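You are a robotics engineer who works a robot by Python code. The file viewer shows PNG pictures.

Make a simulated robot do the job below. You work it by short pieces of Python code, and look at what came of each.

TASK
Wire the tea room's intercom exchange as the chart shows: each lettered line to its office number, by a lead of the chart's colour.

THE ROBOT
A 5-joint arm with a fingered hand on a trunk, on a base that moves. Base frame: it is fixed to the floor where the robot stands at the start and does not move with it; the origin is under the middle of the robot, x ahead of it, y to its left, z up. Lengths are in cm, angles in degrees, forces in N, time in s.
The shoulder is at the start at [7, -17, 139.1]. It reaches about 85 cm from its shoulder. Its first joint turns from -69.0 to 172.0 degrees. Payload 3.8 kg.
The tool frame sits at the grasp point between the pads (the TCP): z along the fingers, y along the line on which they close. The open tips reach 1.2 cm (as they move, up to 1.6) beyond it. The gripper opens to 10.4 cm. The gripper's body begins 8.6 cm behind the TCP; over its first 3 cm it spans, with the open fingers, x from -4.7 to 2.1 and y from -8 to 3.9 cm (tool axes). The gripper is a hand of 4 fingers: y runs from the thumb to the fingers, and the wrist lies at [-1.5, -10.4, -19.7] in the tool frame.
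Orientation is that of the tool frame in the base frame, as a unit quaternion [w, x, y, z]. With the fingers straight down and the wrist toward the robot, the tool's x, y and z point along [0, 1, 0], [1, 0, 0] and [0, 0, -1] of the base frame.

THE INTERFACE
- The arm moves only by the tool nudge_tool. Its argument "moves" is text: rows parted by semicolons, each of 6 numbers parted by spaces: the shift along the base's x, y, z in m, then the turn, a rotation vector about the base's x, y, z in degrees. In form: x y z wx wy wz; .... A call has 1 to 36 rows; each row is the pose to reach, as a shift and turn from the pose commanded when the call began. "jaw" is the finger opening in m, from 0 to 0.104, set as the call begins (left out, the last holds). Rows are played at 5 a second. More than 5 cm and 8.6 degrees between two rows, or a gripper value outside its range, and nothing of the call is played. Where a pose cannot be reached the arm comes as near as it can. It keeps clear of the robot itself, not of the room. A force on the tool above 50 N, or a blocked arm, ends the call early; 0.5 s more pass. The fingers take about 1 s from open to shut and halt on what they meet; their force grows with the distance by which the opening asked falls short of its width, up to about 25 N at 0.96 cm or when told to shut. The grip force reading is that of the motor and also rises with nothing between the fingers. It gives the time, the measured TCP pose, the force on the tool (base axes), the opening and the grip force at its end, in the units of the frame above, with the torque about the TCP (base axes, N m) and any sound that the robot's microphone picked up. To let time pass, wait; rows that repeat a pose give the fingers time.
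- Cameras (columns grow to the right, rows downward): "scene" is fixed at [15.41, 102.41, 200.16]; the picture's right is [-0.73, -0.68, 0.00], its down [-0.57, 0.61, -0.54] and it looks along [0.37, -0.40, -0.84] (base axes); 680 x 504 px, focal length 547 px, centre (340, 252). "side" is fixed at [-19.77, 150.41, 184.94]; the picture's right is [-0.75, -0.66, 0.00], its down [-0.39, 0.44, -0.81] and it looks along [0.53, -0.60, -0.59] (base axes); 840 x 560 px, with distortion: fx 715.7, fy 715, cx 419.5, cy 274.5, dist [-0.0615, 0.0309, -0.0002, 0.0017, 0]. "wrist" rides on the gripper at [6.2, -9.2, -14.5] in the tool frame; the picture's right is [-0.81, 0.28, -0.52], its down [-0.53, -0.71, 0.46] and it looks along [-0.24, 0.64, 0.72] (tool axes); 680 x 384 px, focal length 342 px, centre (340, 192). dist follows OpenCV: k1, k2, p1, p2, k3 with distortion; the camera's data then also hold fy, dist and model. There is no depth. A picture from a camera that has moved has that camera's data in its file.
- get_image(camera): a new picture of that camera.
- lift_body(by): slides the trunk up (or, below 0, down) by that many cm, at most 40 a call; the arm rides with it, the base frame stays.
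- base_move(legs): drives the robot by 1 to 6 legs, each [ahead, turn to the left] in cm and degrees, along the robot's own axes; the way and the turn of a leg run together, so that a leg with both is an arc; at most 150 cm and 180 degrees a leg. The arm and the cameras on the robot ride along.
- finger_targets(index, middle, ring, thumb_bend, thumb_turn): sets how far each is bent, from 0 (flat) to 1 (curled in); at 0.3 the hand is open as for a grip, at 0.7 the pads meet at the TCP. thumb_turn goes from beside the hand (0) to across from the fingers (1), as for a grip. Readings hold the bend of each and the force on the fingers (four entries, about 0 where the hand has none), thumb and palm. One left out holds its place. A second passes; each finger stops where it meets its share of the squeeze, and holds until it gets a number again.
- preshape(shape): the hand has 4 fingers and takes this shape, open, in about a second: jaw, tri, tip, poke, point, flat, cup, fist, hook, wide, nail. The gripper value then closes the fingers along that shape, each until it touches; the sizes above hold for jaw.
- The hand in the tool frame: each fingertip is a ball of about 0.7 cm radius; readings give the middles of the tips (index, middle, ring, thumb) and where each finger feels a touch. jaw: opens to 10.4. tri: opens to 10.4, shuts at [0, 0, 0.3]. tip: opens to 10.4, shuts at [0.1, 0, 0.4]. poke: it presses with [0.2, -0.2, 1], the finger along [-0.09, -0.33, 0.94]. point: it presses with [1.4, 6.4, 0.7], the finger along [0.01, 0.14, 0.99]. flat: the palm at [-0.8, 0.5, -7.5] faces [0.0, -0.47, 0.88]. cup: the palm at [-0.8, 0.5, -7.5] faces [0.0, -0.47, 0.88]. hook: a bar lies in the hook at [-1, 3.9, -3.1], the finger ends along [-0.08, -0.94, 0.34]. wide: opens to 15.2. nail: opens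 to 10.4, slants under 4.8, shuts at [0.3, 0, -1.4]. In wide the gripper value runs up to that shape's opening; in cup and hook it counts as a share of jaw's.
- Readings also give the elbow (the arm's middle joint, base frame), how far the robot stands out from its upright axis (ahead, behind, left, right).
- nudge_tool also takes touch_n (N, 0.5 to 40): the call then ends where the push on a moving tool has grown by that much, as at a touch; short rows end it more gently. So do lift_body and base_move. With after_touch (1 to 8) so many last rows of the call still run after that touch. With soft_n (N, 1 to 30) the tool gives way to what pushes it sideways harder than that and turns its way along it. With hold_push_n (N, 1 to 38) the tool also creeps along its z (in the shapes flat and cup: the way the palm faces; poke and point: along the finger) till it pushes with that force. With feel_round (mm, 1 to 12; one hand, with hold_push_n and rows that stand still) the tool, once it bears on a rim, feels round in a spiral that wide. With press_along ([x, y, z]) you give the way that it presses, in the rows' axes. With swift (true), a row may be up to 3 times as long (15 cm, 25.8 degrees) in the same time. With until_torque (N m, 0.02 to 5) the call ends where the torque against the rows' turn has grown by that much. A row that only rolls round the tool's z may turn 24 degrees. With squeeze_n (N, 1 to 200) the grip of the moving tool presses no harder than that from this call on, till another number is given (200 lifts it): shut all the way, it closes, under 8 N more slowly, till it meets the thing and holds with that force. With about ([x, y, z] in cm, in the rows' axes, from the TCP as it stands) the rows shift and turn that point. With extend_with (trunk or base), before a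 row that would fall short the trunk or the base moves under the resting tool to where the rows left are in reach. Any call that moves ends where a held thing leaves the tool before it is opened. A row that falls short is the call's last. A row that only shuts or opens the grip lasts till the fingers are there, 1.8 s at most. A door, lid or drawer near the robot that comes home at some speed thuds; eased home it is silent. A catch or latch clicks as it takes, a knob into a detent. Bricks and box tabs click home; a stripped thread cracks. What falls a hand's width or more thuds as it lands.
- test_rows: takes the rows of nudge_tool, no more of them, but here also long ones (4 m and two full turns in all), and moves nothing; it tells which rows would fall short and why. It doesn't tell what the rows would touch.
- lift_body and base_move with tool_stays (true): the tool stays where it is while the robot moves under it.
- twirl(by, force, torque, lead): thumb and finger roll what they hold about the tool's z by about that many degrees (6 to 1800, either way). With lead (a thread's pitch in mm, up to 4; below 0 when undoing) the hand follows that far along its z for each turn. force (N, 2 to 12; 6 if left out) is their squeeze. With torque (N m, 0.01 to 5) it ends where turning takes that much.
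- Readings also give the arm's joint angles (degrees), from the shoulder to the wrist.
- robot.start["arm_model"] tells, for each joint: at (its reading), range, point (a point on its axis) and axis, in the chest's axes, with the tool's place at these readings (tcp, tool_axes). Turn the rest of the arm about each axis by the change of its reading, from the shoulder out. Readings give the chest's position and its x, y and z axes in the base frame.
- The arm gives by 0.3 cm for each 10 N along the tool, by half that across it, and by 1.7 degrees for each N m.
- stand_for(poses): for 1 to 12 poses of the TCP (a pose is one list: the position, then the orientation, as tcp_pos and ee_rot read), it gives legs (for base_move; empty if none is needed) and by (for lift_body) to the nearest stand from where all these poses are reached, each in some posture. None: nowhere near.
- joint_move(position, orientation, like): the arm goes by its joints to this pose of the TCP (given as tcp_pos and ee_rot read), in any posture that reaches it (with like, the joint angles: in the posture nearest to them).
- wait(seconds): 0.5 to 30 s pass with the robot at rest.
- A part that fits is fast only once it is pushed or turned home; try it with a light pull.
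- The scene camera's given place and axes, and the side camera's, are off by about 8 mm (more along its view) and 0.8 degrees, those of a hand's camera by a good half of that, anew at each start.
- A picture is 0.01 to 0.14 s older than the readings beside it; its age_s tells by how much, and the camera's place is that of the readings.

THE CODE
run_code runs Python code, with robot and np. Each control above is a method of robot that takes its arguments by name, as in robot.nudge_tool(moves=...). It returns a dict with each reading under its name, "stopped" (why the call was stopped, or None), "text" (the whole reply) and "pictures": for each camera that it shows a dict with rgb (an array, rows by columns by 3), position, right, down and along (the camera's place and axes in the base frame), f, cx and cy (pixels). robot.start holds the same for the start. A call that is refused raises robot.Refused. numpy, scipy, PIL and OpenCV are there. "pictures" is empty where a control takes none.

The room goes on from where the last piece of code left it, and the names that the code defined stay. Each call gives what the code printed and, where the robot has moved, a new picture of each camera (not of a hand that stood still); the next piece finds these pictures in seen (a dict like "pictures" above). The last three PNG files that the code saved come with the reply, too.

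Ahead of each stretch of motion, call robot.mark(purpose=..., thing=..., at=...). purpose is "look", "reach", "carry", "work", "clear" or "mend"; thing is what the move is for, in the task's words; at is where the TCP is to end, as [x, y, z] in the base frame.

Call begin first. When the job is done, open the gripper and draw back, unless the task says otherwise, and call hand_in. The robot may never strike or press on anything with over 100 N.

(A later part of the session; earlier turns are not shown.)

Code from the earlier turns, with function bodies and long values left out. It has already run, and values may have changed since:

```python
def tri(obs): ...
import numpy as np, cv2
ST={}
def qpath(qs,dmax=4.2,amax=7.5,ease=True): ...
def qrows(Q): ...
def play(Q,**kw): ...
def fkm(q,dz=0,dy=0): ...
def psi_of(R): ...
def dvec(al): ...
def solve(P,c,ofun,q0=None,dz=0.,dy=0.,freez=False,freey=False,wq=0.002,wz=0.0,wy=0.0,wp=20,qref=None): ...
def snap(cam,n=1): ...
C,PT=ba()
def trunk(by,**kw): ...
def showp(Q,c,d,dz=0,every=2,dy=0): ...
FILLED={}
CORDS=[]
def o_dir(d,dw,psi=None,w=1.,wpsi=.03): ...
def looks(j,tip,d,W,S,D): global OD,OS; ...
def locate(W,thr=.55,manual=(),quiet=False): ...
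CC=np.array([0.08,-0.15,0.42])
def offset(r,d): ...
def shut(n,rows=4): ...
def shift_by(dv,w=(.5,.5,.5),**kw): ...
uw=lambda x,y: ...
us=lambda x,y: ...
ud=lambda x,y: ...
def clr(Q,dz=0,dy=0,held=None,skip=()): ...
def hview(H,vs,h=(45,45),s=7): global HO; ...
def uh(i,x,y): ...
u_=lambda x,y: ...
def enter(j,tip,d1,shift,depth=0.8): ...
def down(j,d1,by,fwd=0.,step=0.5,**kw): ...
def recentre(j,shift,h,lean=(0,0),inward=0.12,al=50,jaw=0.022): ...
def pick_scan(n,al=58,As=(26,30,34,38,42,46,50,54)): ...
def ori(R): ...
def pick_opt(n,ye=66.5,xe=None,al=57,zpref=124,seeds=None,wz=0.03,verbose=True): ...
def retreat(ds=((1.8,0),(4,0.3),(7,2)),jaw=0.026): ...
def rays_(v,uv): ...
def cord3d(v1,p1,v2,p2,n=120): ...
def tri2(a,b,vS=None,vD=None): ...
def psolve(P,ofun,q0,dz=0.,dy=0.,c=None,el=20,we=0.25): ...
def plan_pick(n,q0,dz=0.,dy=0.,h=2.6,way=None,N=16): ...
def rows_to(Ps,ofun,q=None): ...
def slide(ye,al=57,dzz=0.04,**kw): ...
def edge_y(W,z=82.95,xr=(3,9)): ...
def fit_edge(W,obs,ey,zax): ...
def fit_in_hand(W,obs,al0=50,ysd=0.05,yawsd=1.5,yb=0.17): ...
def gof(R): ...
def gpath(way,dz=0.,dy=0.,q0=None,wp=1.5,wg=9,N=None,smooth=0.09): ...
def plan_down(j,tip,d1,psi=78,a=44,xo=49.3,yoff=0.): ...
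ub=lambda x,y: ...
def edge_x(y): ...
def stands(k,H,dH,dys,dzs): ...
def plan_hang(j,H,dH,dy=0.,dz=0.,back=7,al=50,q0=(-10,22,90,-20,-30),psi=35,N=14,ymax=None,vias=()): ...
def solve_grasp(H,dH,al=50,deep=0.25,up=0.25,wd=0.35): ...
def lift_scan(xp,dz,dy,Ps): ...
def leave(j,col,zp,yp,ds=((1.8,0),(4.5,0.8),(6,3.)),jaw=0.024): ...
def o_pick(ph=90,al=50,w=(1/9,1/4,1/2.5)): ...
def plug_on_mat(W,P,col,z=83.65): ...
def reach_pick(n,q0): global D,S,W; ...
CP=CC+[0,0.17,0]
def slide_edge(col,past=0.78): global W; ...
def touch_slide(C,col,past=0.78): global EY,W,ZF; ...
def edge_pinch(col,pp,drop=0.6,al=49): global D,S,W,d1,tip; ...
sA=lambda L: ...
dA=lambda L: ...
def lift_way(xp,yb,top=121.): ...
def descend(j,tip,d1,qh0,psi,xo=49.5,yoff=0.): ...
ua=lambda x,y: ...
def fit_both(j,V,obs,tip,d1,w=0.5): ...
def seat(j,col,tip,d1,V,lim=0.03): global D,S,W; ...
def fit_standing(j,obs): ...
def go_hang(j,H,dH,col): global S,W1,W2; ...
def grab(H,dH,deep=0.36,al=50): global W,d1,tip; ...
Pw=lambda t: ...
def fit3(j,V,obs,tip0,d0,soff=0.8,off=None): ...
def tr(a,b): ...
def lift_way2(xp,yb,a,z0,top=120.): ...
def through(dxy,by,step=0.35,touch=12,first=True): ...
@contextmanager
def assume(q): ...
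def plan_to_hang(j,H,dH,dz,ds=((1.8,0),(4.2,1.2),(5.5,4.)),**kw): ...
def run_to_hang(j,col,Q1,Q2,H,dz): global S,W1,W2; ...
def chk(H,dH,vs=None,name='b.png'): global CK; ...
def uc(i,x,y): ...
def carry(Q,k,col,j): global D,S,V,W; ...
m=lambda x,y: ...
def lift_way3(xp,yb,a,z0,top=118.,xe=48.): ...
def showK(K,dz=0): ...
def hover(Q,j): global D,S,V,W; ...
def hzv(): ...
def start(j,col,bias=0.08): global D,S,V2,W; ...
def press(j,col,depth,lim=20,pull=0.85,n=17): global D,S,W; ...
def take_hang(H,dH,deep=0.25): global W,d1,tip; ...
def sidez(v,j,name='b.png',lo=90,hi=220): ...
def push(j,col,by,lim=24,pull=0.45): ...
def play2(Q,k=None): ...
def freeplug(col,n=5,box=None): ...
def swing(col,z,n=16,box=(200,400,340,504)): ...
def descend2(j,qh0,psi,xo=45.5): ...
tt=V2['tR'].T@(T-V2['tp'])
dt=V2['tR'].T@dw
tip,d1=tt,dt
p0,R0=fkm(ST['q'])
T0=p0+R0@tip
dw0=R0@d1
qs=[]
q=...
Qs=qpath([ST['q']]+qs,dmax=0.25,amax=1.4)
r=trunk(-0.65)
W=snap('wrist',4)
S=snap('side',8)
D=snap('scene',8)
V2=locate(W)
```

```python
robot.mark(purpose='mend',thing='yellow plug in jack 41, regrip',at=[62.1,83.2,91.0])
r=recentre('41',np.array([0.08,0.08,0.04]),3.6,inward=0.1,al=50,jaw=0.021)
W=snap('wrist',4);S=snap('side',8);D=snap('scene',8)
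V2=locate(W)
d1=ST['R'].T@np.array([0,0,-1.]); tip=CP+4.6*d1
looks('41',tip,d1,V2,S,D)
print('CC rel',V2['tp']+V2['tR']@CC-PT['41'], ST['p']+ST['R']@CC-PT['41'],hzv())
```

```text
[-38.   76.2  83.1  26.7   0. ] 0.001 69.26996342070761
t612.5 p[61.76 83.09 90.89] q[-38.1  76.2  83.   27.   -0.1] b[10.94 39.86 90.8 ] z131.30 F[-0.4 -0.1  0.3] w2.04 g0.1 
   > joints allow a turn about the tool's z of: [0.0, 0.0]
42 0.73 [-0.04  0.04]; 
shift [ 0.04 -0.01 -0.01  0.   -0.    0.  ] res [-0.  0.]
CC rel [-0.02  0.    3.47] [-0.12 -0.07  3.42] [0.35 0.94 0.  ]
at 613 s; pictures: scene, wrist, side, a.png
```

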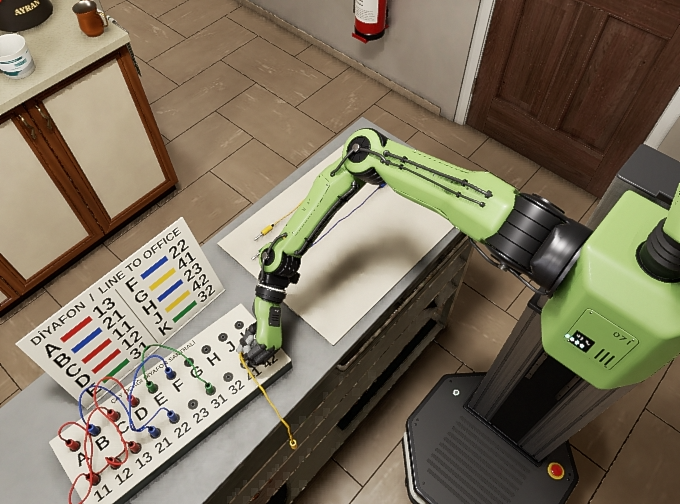

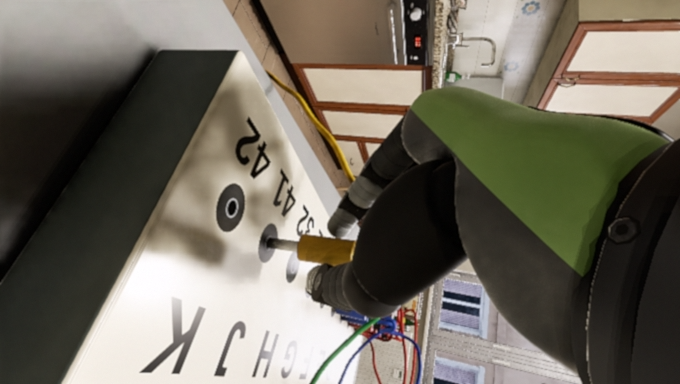

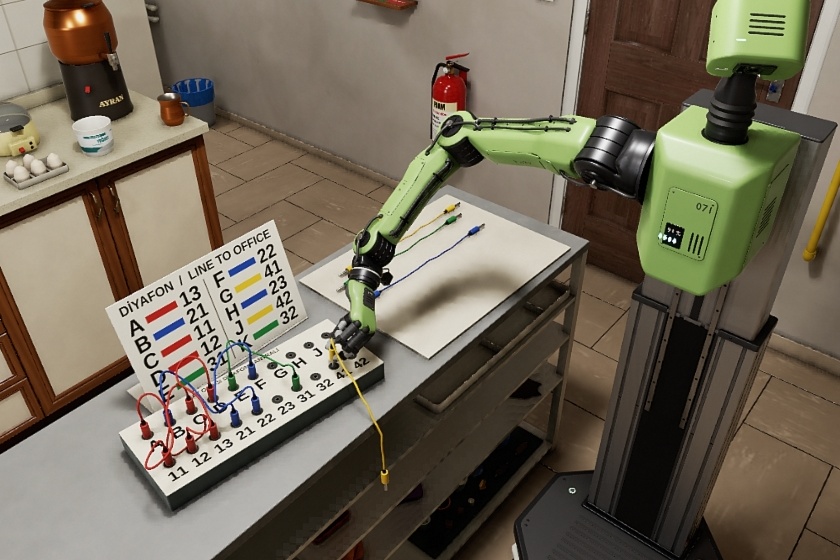

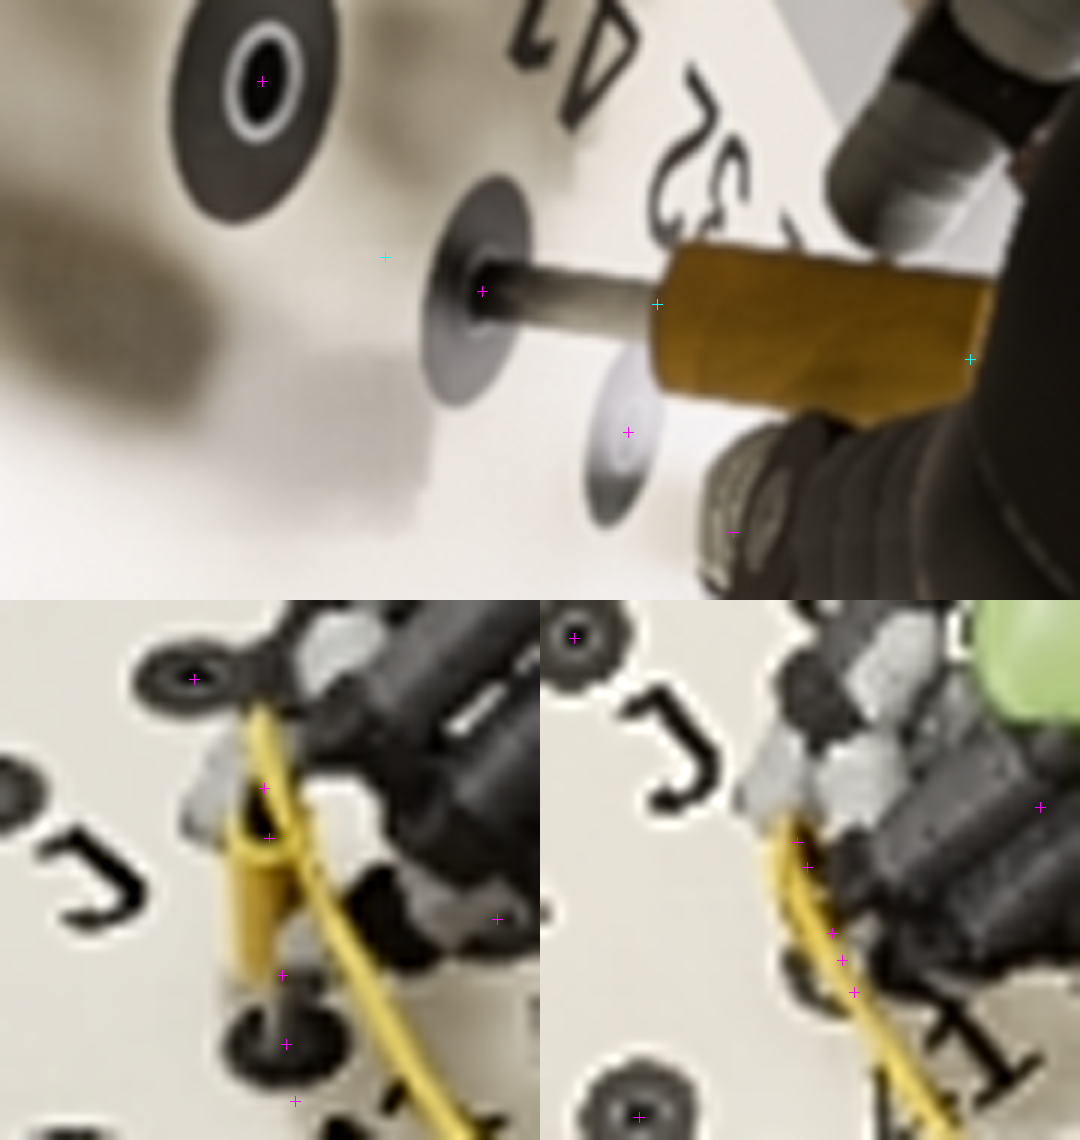

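```python
obs=[(V2,None,uw(510,293),0.5),(V2,None,uw(640,310),0.4),(V2,2.85,uw(678,316),0.8),(S,5.85,us(263,833),0.5)]
T,dw=fit_standing('41',obs)
Pc=V2['tp']+V2['tR']@CC; ax=T+dw*((Pc-T)@dw); e=Pc-ax; hz=hzv()
print('s',(T-Pc)@dw,'fwd',e@hz,'side',e@np.cross([0,0,1],hz))
```

```text
depth 0.90 lean deg [-2.34  1.8 ] [-0.2  0.2  0.1 -0.   0.2  0.1  0.1  0. ]
s 4.368663163593482 fwd -0.07396209894771048 side -0.19157316584160797
at 613 s; pictures: none, as the robot has not moved
```

```python
p_b=ST['p'].copy()
r=shift_by(np.array([0.08,0.22,0.2])); print(ST['p']-p_b)
r=shut(7,4); d1=ST['R'].T@np.array([0,0,-1.]); tip=CP+4.55*d1; print('offset',offset(r,d1))
W=snap('wrist',4);S=snap('side',8);D=snap('scene',8)
V2=locate(W); looks('41',tip,d1,V2,S,D)
```

```text
t613.4 p[61.79 83.36 91.17] q[-37.8  76.4  83.   26.8   0.2] b[10.94 39.86 90.8 ] z131.32 F[ 0.5 -0.3  0.5] w2.04 g0.0 
   > joints allow a turn about the tool's z of: [0.0, 0.0]
[0.03 0.27 0.28]
t615.3 p[61.83 83.38 91.22] q[-37.8  76.5  82.9  27.    0.3] b[10.94 39.86 90.8 ] z131.32 F[-0.6  0.2 -0.4] w0.89 g6.8 
   > mean force: [-0.13, 0.26, 0.18]
   > touch: [[0.21, 0.66, 0.33], -, -, [0.16, -0.87, 0.22]]
   > joints allow a turn about the tool's z of: [0.0, 0.0]
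offset -0.41080873272250434
42 0.66 [ 0.01 -0.28]; 
shift [ 0.02  0.17  0.08 -0.01 -0.    0.  ] res [0.1 0. ]
at 615 s; pictures: scene, wrist, side, a.png
```

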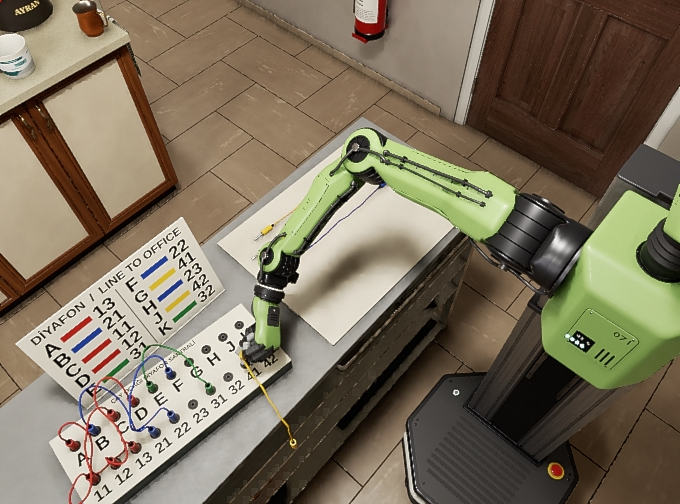

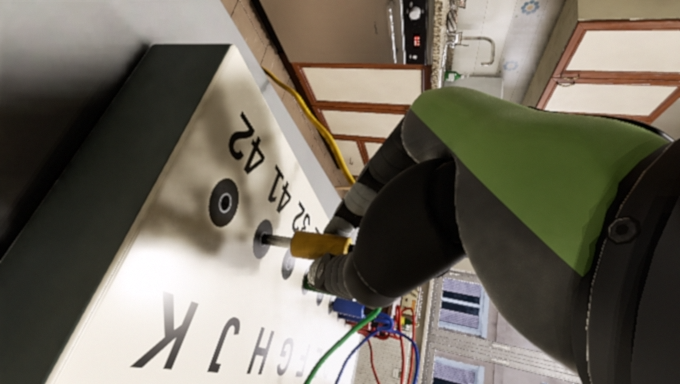

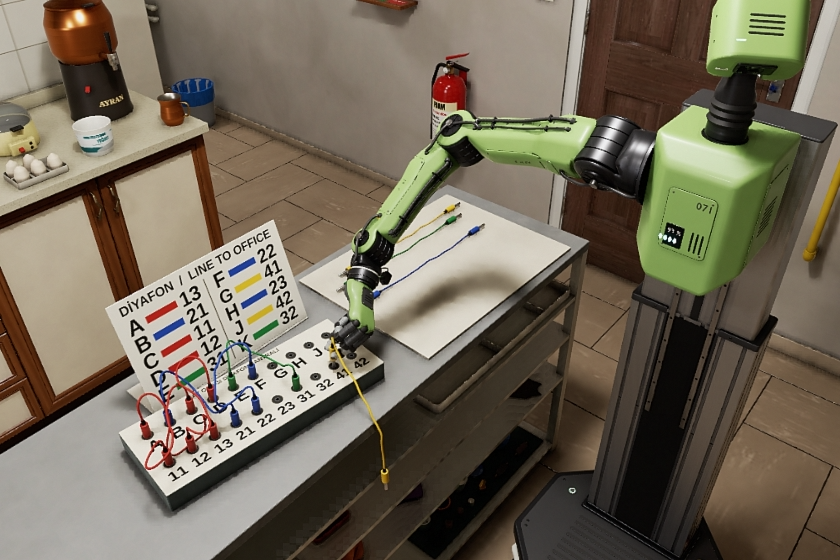

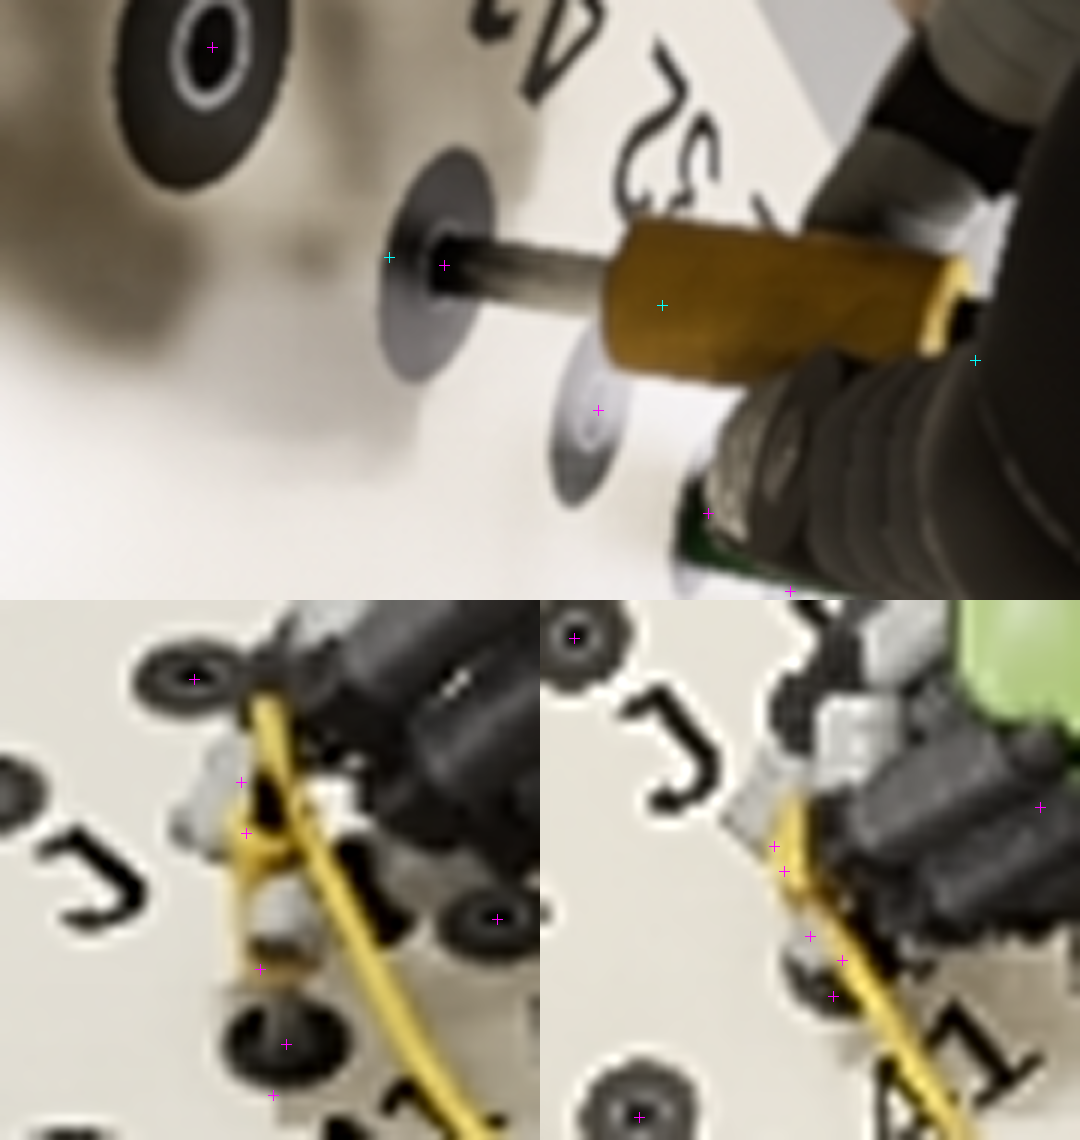

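```python
obs=[(V2,None,uw(470,267),0.5),(V2,None,uw(590,286),0.4),(V2,2.85,uw(632,292),0.8),(S,5.85,us(269,824),0.5)]
T,dw=fit_standing('41',obs)
Pc=V2['tp']+V2['tR']@CC; ax=T+dw*((Pc-T)@dw); e=Pc-ax; hz=hzv()
print('s',(T-Pc)@dw,'fwd',e@hz,'side',e@np.cross([0,0,1],hz))
fit_in_hand(W,[(None,uw(470,267),0.5),(None,uw(590,286),0.4),(2.85,uw(632,292),0.8),(5.85,uw(945,335),1.5)],al0=50,yawsd=1.7)
print(ST['tips'][[0,3]])
```

```text
depth 0.95 lean deg [-0.92 -0.57] [ 0.  -0.1 -0.   0.1  0.   0.  -0.  -0. ]
s 4.6712581698890085 fwd 0.4467288202926508 side -0.0027863879851310752
alpha 47.8 yaw -0.2 along 0.55 offset -0.19 y -0.00 ct [0.02 0.04 0.36] res [ 0.2 -0.2  0.1 -0.1 -0.2  0.3 -0.  -0.1]
[[ 0.06  1.09  0.38]
 [-0.02 -1.35  0.34]]
at 615 s; pictures: none, as the robot has not moved
```

```python
robot.mark(purpose='work',thing='yellow plug into jack 41',at=[61.9,83.4,89.1])
r=trunk(-0.65,touch_n=7); print(offset(r,d1))
print(press('41','yellow',1.4,lim=17,pull=0.45,n=16))
```

```text
t616.1 p[61.88 83.51 90.64] q[-37.7  76.5  83.   26.9   0.3] b[10.94 39.86 90.8 ] z130.70 F[-0.5  0.7  4.3] w0.90 g6.8 
   > touch: [[0.06, 0.69, 0.29], -, -, [-0.05, -0.76, 0.15]]
-0.3051592119162192
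t616.8 p[61.92 83.53 90.63] q[-37.7  76.5  83.   26.9   0.3] b[10.94 39.87 90.8 ] z130.72 F[0.9 1.2 2.9] w0.85 g15.9 
   > mean force: [0.18, 1.12, 3.46]
   > touch: [[0.04, 0.73, 0.35], -, -, [0.07, -0.83, 0.27]]
   > joints allow a turn about the tool's z of: [0.0, 0.0]
offset -0.09816214020568596
t618.7 p[61.98 83.65 88.81] q[-37.5  76.5  82.9  26.9   0.1] b[10.94 39.87 90.8 ] z128.62 F[ 4.4  1.8 13.1] w0.72 g16.3 
   > touch: [[0.07, 0.59, 0.32], -, -, [-0.17, -0.8, 0.05]]
   > heard: snap
t620.1 p[62.13 83.58 89.17] q[-37.8  76.5  82.9  26.8   0.2] b[10.94 39.87 90.8 ] z129.42 F[ 1.4  6.7 -0.3] w0.72 g16.2 
   > touch: [[0.07, 0.7, 0.32], -, -, [0.25, -0.68, 0.37]]
pull 0.3 N
True
at 620 s; pictures: scene, wrist, side, a.png
```

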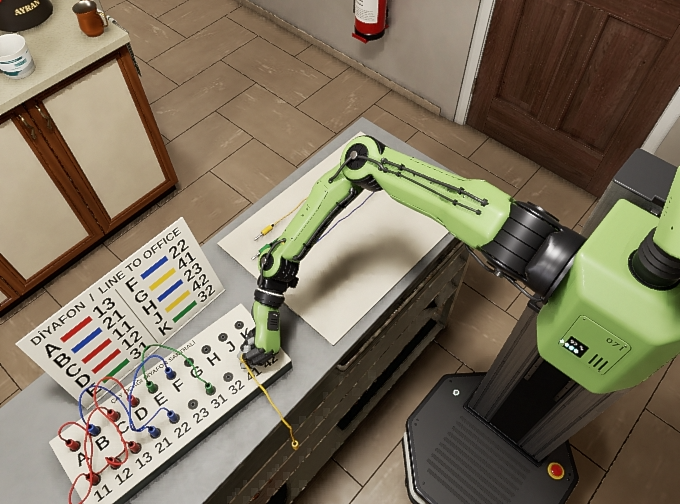

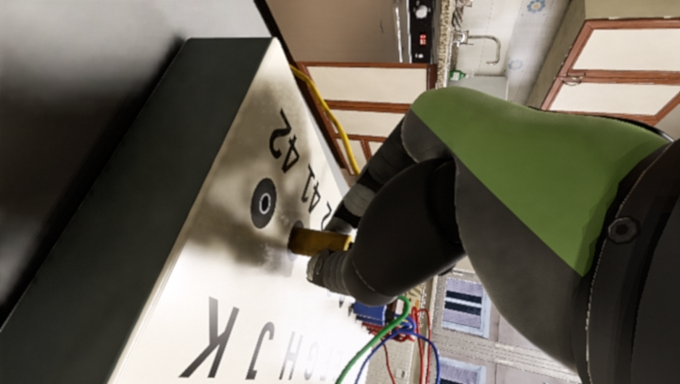

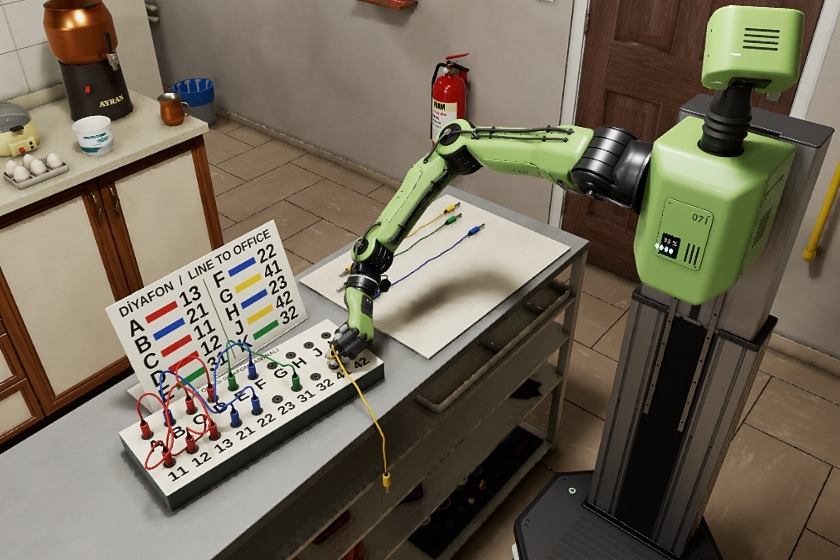

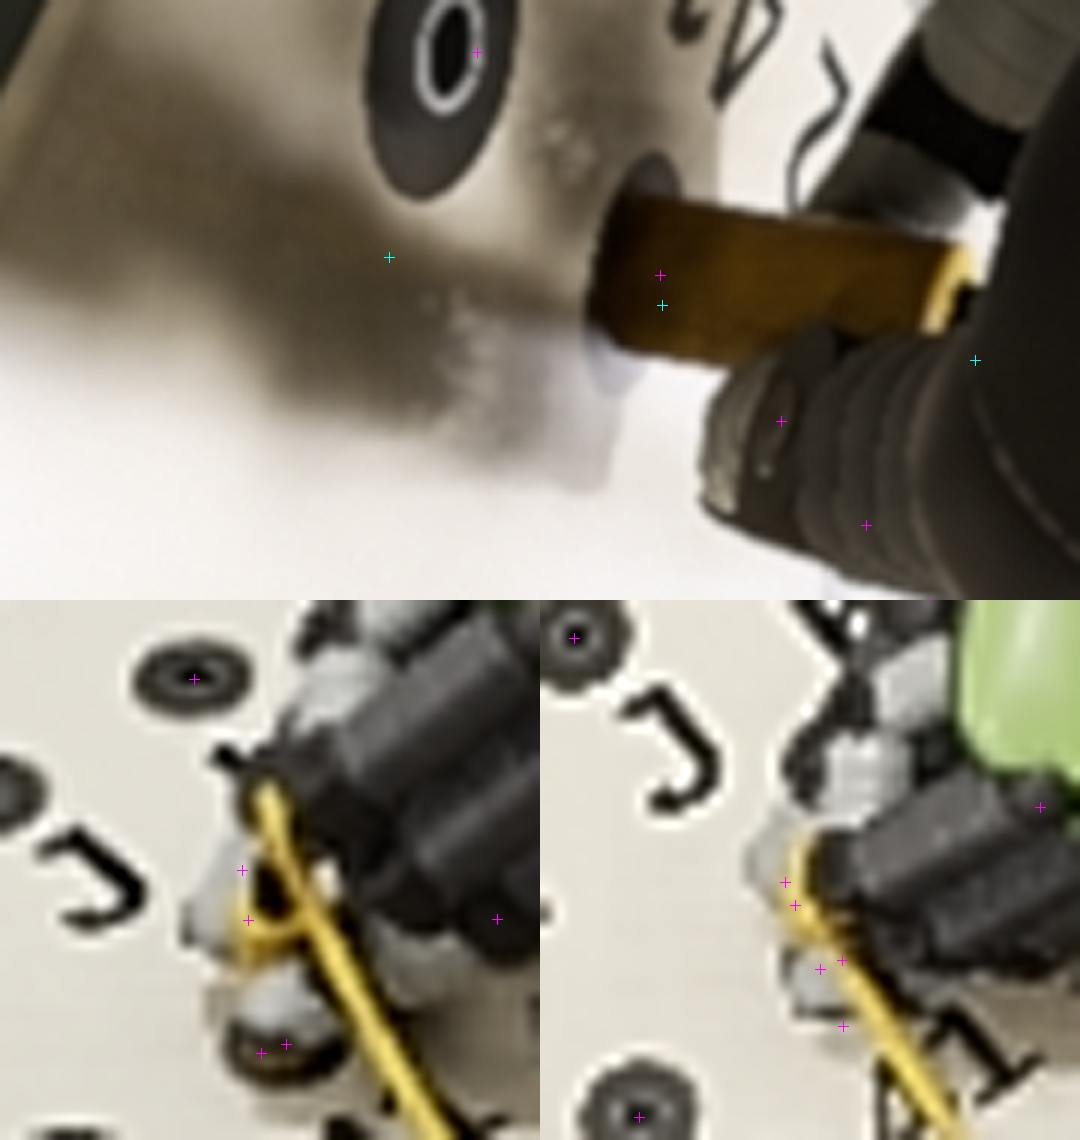

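```python
r=trunk(0.25); print('pull',-ST['F'][2])
S=snap('side',6);D=snap('scene',6)
H=np.array([46.6,86.0,69.6]); chk(H,np.array([0,0,-1.]),[S,D],name='a.png')
stands('G',H,np.array([0.03,0,-1.]),[0,4,8],[-9,-6,-3,0])
```

```text
t621.1 p[62.16 83.59 89.34] q[-37.8  76.5  82.9  26.8   0.2] b[10.94 39.87 90.8 ] z129.59 F[ 2.6  8.2 -3.2] w0.70 g16.0 
   > touch: [[0.27, 0.65, 0.32], -, -, [0.39, -0.73, 0.25]]
pull 3.2
0 -9 H [-18  27 100 -24 -36] psi 39 c 0.0 {'table': (0.8, 0, 4)} | G [-31  93  70  34  21] psi 62 c 0.0 {'panel': (2.0, 0, 2), 'soft': (0.1, 0, 1)}
0 -6 H [-16  24  93 -19 -38] psi 39 c 0.0 {'table': (0.8, 0, 4)} | G [-31  89  78  16  24] psi 51 c 0.0 {'panel': (2.0, 0, 2), 'soft': (-0.3, 0, 2)}
0 -3 H [-14  21  85 -13 -41] psi 39 c 0.0 {'table': (0.8, 0, 4)} | G [-23  77  84  -3  17] psi 41 c 82.6 {'panel': (1.8, 0, 4), 'soft': (-0.5, 0, 2)}
0 0 H [-12  19  77  -7 -43] psi 39 c 0.0 {'table': (0.8, 0, 4)} | G [  7  49  86 -56  -3] psi -3 c 0.0 {'panel': (2.0, 0, 2), '31': (1.3, 0, 12), 'F': (0.7, 0, 0), 'soft': (-0.3, 0, 12)}
4 -9 H [-26  31 104 -19 -33] psi 43 c 0.0 {'table': (0.6, 0, 4), 'mat': (3.9, 0, 22)} | G [-34  92  60  56  12] psi 77 c 0.0 {'panel': (2.0, 0, 2), 'soft': (-0.1, 0, 1)}
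4 -6 H [-24  27  97 -15 -36] psi 42 c 0.0 {'table': (0.6, 0, 4)} | G [-34  89  64  47  12] psi 71 c 0.0 {'panel': (2.0, 0, 2), 'soft': (-0.0, 0, 1)}
4 -3 H [-21  24  90 -10 -39] psi 42 c 0.0 {'table': (0.7, 0, 4)} | G [-33  85  69  35  13] psi 63 c 0.0 {'panel': (2.0, 0, 2), 'soft': (0.1, 0, 1)}
4 0 H [-18  21  82  -5 -42] psi 41 c 0.0 {'table': (0.7, 0, 4)} | G [-32  80  76  18  15] psi 51 c 0.0 {'panel': (2.0, 0, 2), 'soft': (-0.2, 0, 2)}
8 -9 H [-34  37 106 -12 -30] psi 49 c 0.0 {'table': (-0.2, 0, 17), 'mat': (2.4, 0, 22)} | G [-37  92  53  71   6] psi 87 c 0.0 {'panel': (2.0, 0, 2), 'chart': (2.7, 0, 17), 'soft': (-0.2, 0, 1)}
8 -6 H [-31  31  99  -9 -34] psi 47 c 0.0 {'table': (0.4, 0, 4), 'mat': (3.6, 0, 22)} | G [-37  89  56  63   5] psi 82 c 0.0 {'panel': (2.0, 0, 2), 'soft': (-0.2, 0, 1)}
8 -3 H [-28  27  93  -6 -38] psi 45 c 0.0 {'table': (0.5, 0, 4)} | G [-36  85  60  54   6] psi 76 c 0.0 {'panel': (2.0, 0, 2), 'soft': (-0.1, 0, 1)}
8 0 H [-25  23  85  -1 -41] psi 44 c 0.0 {'table': (0.5, 0, 4)} | G [-36  81  65  44   6] psi 68 c 0.0 {'panel': (2.0, 0, 2), 'soft': (-0.0, 0, 1)}
at 621 s; pictures: scene, wrist, side, a.png
```

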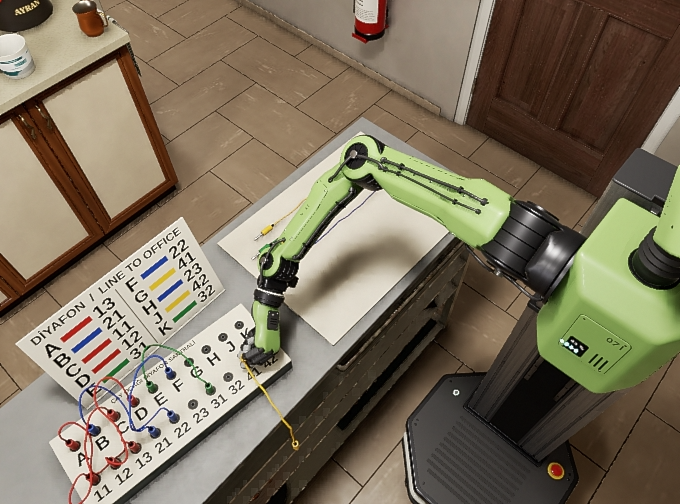

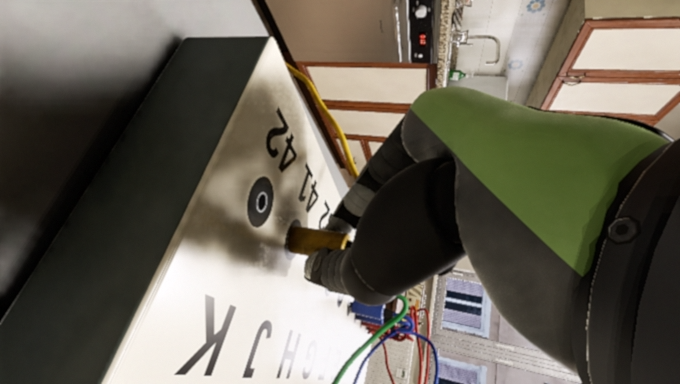

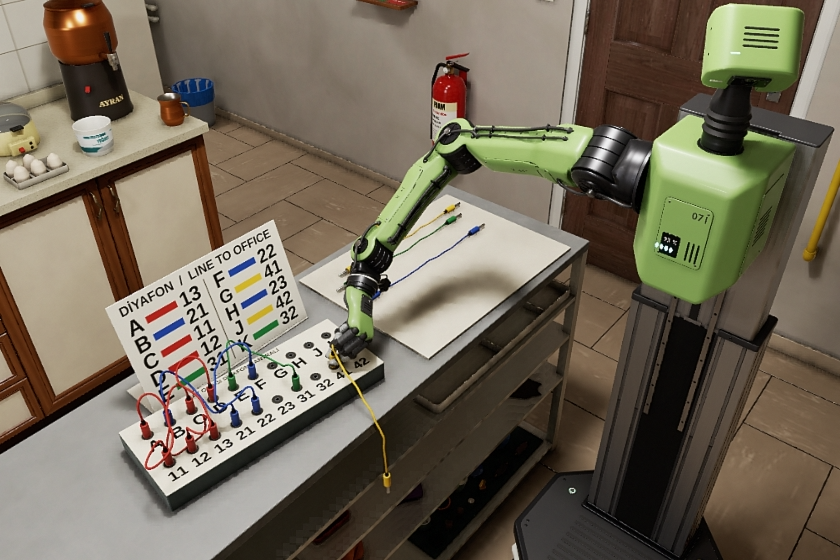

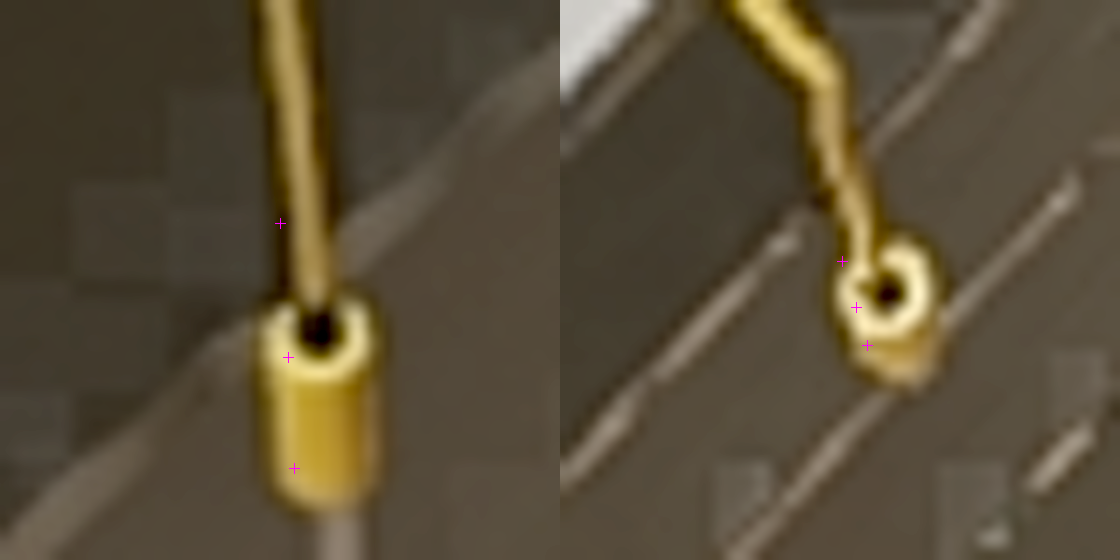

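```python
import inspect
for k,v in ST.items():
    print(k, v if not isinstance(v,np.ndarray) else np.round(v,2))
print({k:np.round(v,2).tolist() for k,v in PT.items()})
print(FILLED)
print(CORDS.keys() if isinstance(CORDS,dict) else len(CORDS))
S=snap('side',6); D=snap('scene',6)
from PIL import Image
Image.fromarray(S['rgb'].astype(np.uint8)).save('a.png')
H=np.array([46.2,85.7,69.0]); dH=np.array([0,0,-1.])
chk(H,dH,[S,D])
```

```text
stopped None
text time: 621.1
tcp_pos: [62.16, 83.59, 89.34]
ee_rot: [0.349, -0.515, 0.746, 0.238]
contact_force: [2.6, 8.2, -3.2]
moment: [0.05, -0.07, -0.02]
gripper_width: 0.7
grip_force: 16.0
shape: tip
bend: [0.66, 1.0, 1.0, 0.67, 1.0]
finger forces: [13.2, 0.0, 0.0, 0.0, 13.6, 0.0]
fingertips: [[0.09, 1.17, 0.36], [-0.91, -0.25, -5.85], [-2.53, -0.46, -6.63], [0.39, -1.13, 0.41]]
touch: [[0.27, 0.65, 0.32], -, -, [0.39, -0.73, 0.25]]
joint angles: [-37.8, 76.5, 0.0, 82.9, 0.0, 26.8, 0.2]
elbow: [60.84, 45.49, 121.35]
trunk travel left (down, up): [-75.1, 18.9]
robot x, y, heading: [10.94, 39.87, 90.8]
stands out: [44.5, 27.2, 30.9, 61.8]
chest position: [11.09, 40.22, 129.59]
chest axes: [[-0.0179, 0.9998, -0.002], [-0.9998, -0.0179, 0.0019], [0.0019, 0.002, 1.0]]
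time 621.1
tcp_pos [62.16, 83.59, 89.34]
ee_rot [0.349, -0.515, 0.746, 0.238]
contact_force [2.6, 8.2, -3.2]
moment [0.05, -0.07, -0.02]
gripper_width 0.7
grip_force 16.0
shape tip
bend [0.66, 1.0, 1.0, 0.67, 1.0]
finger forces [13.2, 0.0, 0.0, 0.0, 13.6, 0.0]
fingertips [[0.09, 1.17, 0.36], [-0.91, -0.25, -5.85], [-2.53, -0.46, -6.63], [0.39, -1.13, 0.41]]
joint angles [-37.8, 76.5, 0.0, 82.9, 0.0, 26.8, 0.2]
elbow [60.84, 45.49, 121.35]
trunk travel left (down, up) [-75.1, 18.9]
robot x, y, heading [10.94, 39.87, 90.8]
stands out [44.5, 27.2, 30.9, 61.8]
chest position [11.09, 40.22, 129.59]
chest axes [[-0.0179, 0.9998, -0.002], [-0.9998, -0.0179, 0.0019], [0.0019, 0.002, 1.0]]
p [62.16 83.59 89.34]
R [[-0.23 -0.93  0.28]
 [-0.6   0.36  0.71]
 [-0.77 -0.   -0.64]]
q [-37.8  76.5  82.9  26.8   0.2]
cp [ 11.09  40.22 129.59]
cR [[-0.02 -1.    0.  ]
 [ 1.   -0.02  0.  ]
 [-0.    0.    1.  ]]
b [10.94 39.87 90.8 ]
F [ 2.6  8.2 -3.2]
tips [[ 0.09  1.17  0.36]
 [-0.91 -0.25 -5.85]
 [-2.53 -0.46 -6.63]
 [ 0.39 -1.13  0.41]]
joints allow a turn about the tool's z of [0.0, 0.0]
out of reach, approached as far as the arm can row 28 (row 28: the arm can't take that pose from this posture; short by 3.6 cm and 8.0 degrees)
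touch [[0.27, 0.65, 0.32], None, None, [0.39, -0.73, 0.25]]
mean force [0.18, 1.12, 3.46]
stopped in leg 1 the held thing left the tool; the commanded pose is now the measured one
heard snap
stopped in row 23 the held thing left the tool; the commanded pose is now the measured one
stopped in row 4 the force on the tool changed by as much as was asked; the commanded pose now lies on the row's line, as far along as the tool got
stopped in row 5 the force on the tool changed by as much as was asked; the commanded pose now lies on the row's line, as far along as the tool got
{'A': [74.17, 118.24, 87.14], 'B': [73.72, 113.78, 87.14], 'C': [73.27, 109.31, 87.14], 'D': [72.82, 104.84, 87.14], 'E': [72.37, 100.38, 87.14], 'F': [71.92, 95.91, 87.14], 'G': [71.47, 91.44, 87.14], 'H': [71.02, 86.98, 87.14], 'J': [70.57, 82.51, 87.14], 'K': [70.12, 78.05, 87.14], '11': [65.72, 119.09, 87.14], '12': [65.27, 114.63, 87.14], '13': [64.82, 110.16, 87.14], '21': [64.37, 105.69, 87.14], '22': [63.92, 101.23, 87.14], '23': [63.47, 96.76, 87.14], '31': [63.02, 92.3, 87.14], '32': [62.57, 87.83, 87.14], '41': [62.12, 83.36, 87.14], '42': [61.67, 78.9, 87.14], 'chBR': [82.25, 72.89, 82.39], 'chTL': [89.21, 112.92, 105.45], 'chTR': [89.94, 73.08, 105.4], 'matFL': [93.95, 65.42, 83.02], 'matFR': [93.21, 9.94, 83.25], 'matNL': [52.32, 65.75, 82.85], 'matNR': [52.04, 9.6, 82.28], 'p0': [91.05, 58.45, 83.8], 'p1': [87.08, 54.08, 83.81], 'p10': [90.74, 21.13, 83.9], 'p11': [86.66, 16.56, 83.9], 'p12': [82.81, 21.11, 83.89], 'p13': [78.77, 16.83, 83.89], 'p14': [74.86, 21.16, 83.9], 'p15': [70.77, 16.75, 83.9], 'p16': [66.9, 21.27, 83.89], 'p17': [62.86, 16.85, 83.89], 'p18': [58.91, 21.27, 83.9], 'p19': [54.85, 17.06, 83.89], 'p2': [83.04, 58.57, 83.84], 'p3': [79.1, 54.15, 83.8], 'p4': [75.08, 58.7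, 83.94], 'p5': [71.1, 54.3, 83.89], 'p6': [66.75, 58.55, 83.9], 'p7': [63.17, 54.32, 83.91], 'p8': [59.18, 58.83, 84.02], 'p9': [55.23, 54.44, 83.91], 'panFL': [78.75, 121.48, 87.02], 'panFR': [74.15, 74.0, 87.08], 'panNL': [60.12, 123.19, 87.04], 'panNR': [55.39, 75.83, 86.86], 'At': [74.17, 118.24, 90.14], 'Ad': [74.17, 118.24, 87.1], 'Bt': [73.72, 113.78, 90.14], 'Bd': [73.72, 113.78, 87.1], 'Ct': [73.27, 109.31, 90.14], 'Cd': [73.27, 109.31, 87.1], 'Dt': [72.82, 104.84, 90.14], 'Dd': [72.82, 104.84, 87.1], 'Et': [72.37, 100.38, 90.14], 'Ed': [72.37, 100.38, 87.1], 'Ft': [71.92, 95.91, 90.14], 'Fd': [71.92, 95.91, 87.1], 'Gt': [71.47, 91.44, 90.14], 'Gd': [71.47, 91.44, 87.1], 'Ht': [71.02, 86.98, 90.14], 'Hd': [71.02, 86.98, 87.1], 'Jt': [70.57, 82.51, 90.14], 'Jd': [70.57, 82.51, 87.1], 'Kt': [70.12, 78.05, 90.14], 'Kd': [70.12, 78.05, 87.1], '11t': [65.72, 119.09, 90.14], '11d': [65.72, 119.09, 87.1], '12t': [65.27, 114.63, 90.14], '12d': [65.27, 114.63, 87.1], '13t': [64.82, 110.16, 90.14], '13d': [64.82, 110.16, 87.1], '21t': [64.37, 105.69, 90.14], '21d': [64.37, 105.69, 87.1], '22t': [63.92, 101.23, 90.14], '22d': [63.92, 101.23, 87.1], '23t': [63.47, 96.76, 90.14], '23d': [63.47, 96.76, 87.1], '31t': [63.02, 92.3, 90.14], '31d': [63.02, 92.3, 87.1], '32t': [62.57, 87.83, 90.14], '32d': [62.57, 87.83, 87.1], '41t': [62.12, 83.36, 90.14], '41d': [62.12, 83.36, 87.1], '42t': [61.67, 78.9, 90.14], '42d': [61.67, 78.9, 87.1]}
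{'13': 'red', 'A': 'red', '21': 'blue', 'B': 'blue', '11': 'red', 'C': 'red', '12': 'red', 'D': 'red', '31': 'green', 'E': 'green', '22': 'blue', 'F': 'blue', '41': 'yellow'}
5
at 621 s; pictures: a.png, b.png
```

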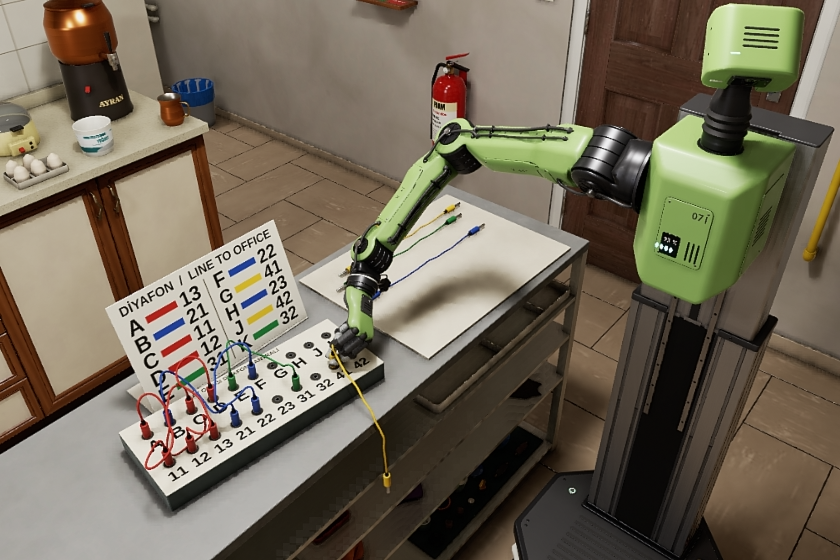

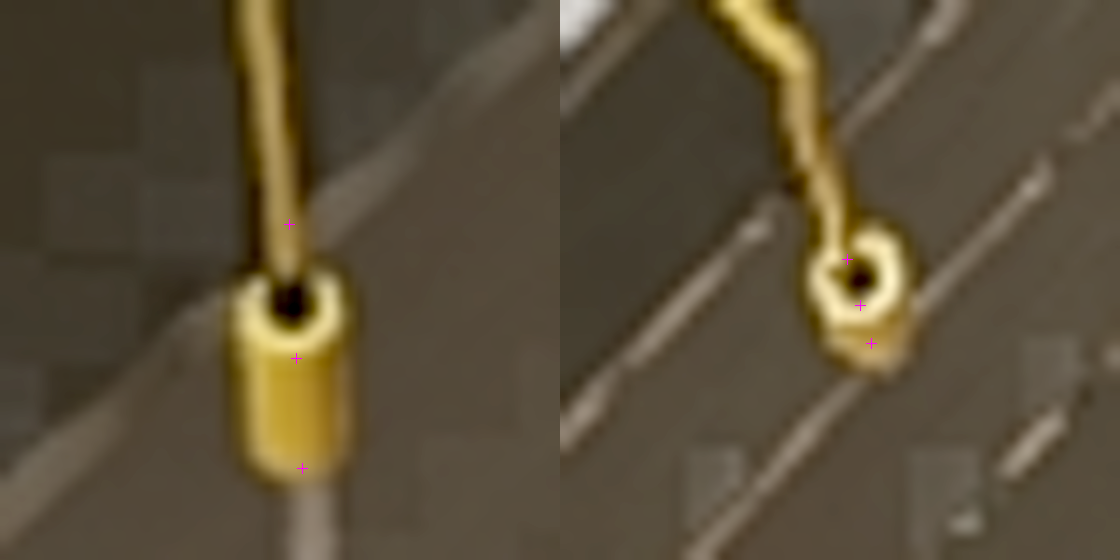

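```python
X=tri([(S,uc(0,290,300)),(D,uc(1,860,277))])
print(X)
```

```text
(array([45.25, 86.52, 68.41]), [np.float64(2.1122018406801013), np.float64(1.8214614667485722)])
at 621 s; pictures: none, as the robot has not moved
```

```python
H=np.array([45.7,86.2,66.9]); dH=np.array([0,0,-1.])
stands('G',H,dH,[0],[-6,-9,-12])
Q1,Q2,qg,qp=plan_to_hang('41',H,dH,-9)
showp(Q2,CC,dvec(50),every=3)
print(robot.test_rows(moves=qrows(list(Q1)+list(Q2)))['text'][:300] if len(Q1)+len(Q2)<=36 else (len(Q1),len(Q2)))
```

```text
0 -6 H [-14  21  87 -15 -40] psi 39 c 0.0 {'table': (1.7, 0, 4)} | G [-31  89  78  16  24] psi 51 c 0.0 {'panel': (2.0, 0, 2), 'soft': (-0.3, 0, 2)}
0 -9 H [-16  23  94 -20 -37] psi 39 c 0.0 {'table': (1.7, 0, 4)} | G [-31  93  70  34  21] psi 62 c 0.0 {'panel': (2.0, 0, 2), 'soft': (0.1, 0, 1)}
0 -12 H [-17  25 101 -26 -35] psi 39 c 0.0 {'table': (1.7, 0, 4)} | G [-31  96  65  45  21] psi 69 c 0.0 {'panel': (2.0, 0, 2), 'soft': (-0.0, 0, 1)}
retreat {'panel': (3.7, 0, 4), '41': (0.4, 0, 1)}
grasp [-16.  23.  94. -20. -37.] psi 39 0.0 {'table': (1.7, 0, 4)} pre [-23.  23. 111. -31. -37.] 0.36 {} {}
13 {'table': (2.8, 5, 18), 'mat': (2.8, 4, 18), 'panel': (2.8, 1, 4)}
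trunk [{}, {}, {}]
[-44  88  71  68 -10] pinch [59.5 79.8 95.3] pin [-0.08  0.03 -1.  ] g [ 0.79 -0.07  0.6 ] psi 106
[-43  72  90  44 -23] pinch [50.4 79.3 89.7] pin [-0.06  0.21 -0.97] g [ 0.89 -0.04  0.46] psi 96
[-42  58 105  17 -23] pinch [45.6 79.4 86.3] pin [-0.05  0.17 -0.98] g [ 0.85 -0.09  0.52] psi 80
[-37  38 113  -9 -29] pinch [43.  78.4 82.4] pin [-0.03  0.08 -1.  ] g [ 0.79 -0.07  0.61] psi 58
[-23  23 111 -31 -37] pinch [41.5 82.8 80.4] pin [-0.02 -0.02 -1.  ] g [0.74 0.   0.67] psi 41
[-23  23 111 -31 -37] pinch [41.5 82.8 80.4] pin [-0.02 -0.02 -1.  ] g [0.74 0.   0.67] psi 41
every row is in reach
fingertips at the last pose, as now bent (base frame): [[40.5, 83.6, 80.7], [38.4, 79.9, 85.6], [38.8, 80.2, 87.3], [41.8, 81.7, 80.6]]
at 621 s; pictures: scene, wrist, side
```

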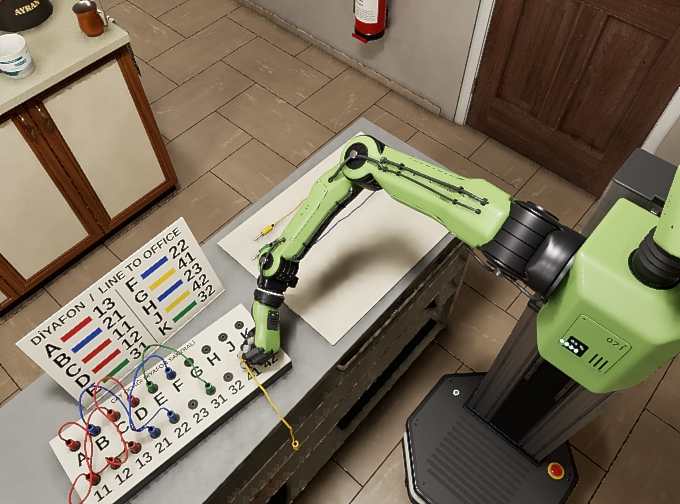

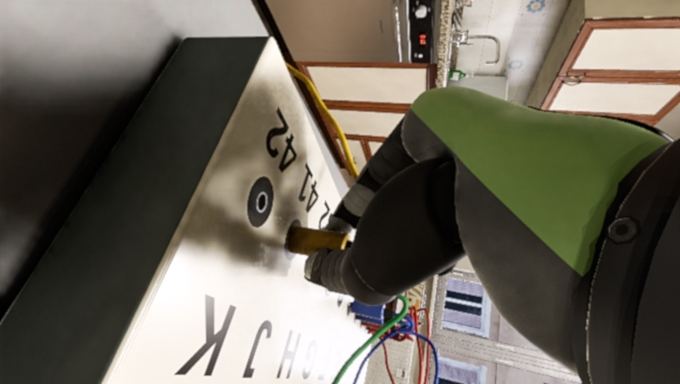

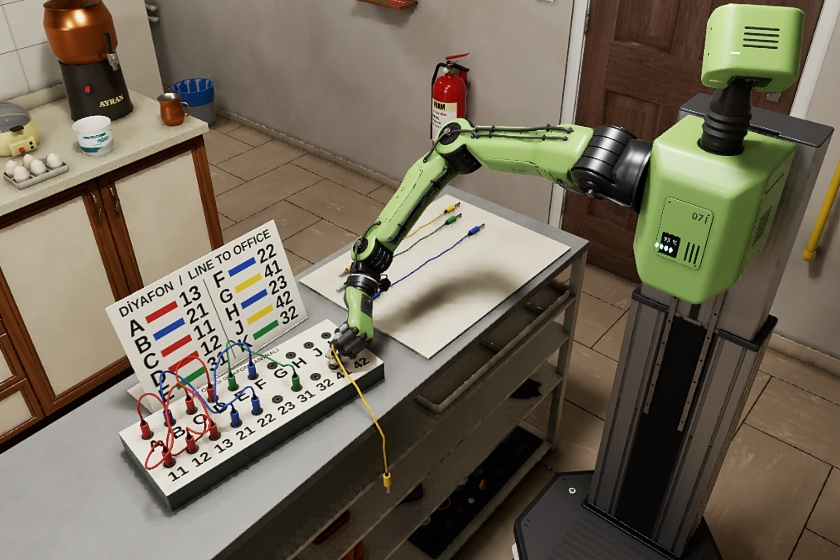

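```python
run_to_hang('41','yellow',Q1,Q2,H,-9)
print(ST['q'],ST['p'],ST['cp'])
D=snap('scene',3)
chk(H,dH,[S,D])
```

```text
t624.4 p[60.56 79.42 97.12] q[-44.5  89.8  67.5  70.9  -6.9] b[10.94 39.86 90.8 ] z129.84 F[-0.6  0.2 -0.3] w2.79 g0.1 
   > joints allow a turn about the tool's z of: [20.0, 0.0]
t627.5 p[40.9  82.64 81.14] q[-23.3  22.8 111.8 -31.3 -37. ] b[10.94 39.86 90.8 ] z129.61 F[-0.6  0.5 -0.6] w2.79 g0.0 
   > joints allow a turn about the tool's z of: [0.0, 0.0]
t629.1 p[40.92 82.65 72.17] q[-23.5  22.9 111.8 -31.1 -36.9] b[10.94 39.86 90.8 ] z120.67 F[0.3 0.  0.1] w2.79 g0.0 
[-23.5  22.9 111.8 -31.1 -36.9] [40.92 82.65 72.17] [ 10.82  39.99 120.67]
at 629 s; pictures: scene, wrist, side, a.png, b.png
```

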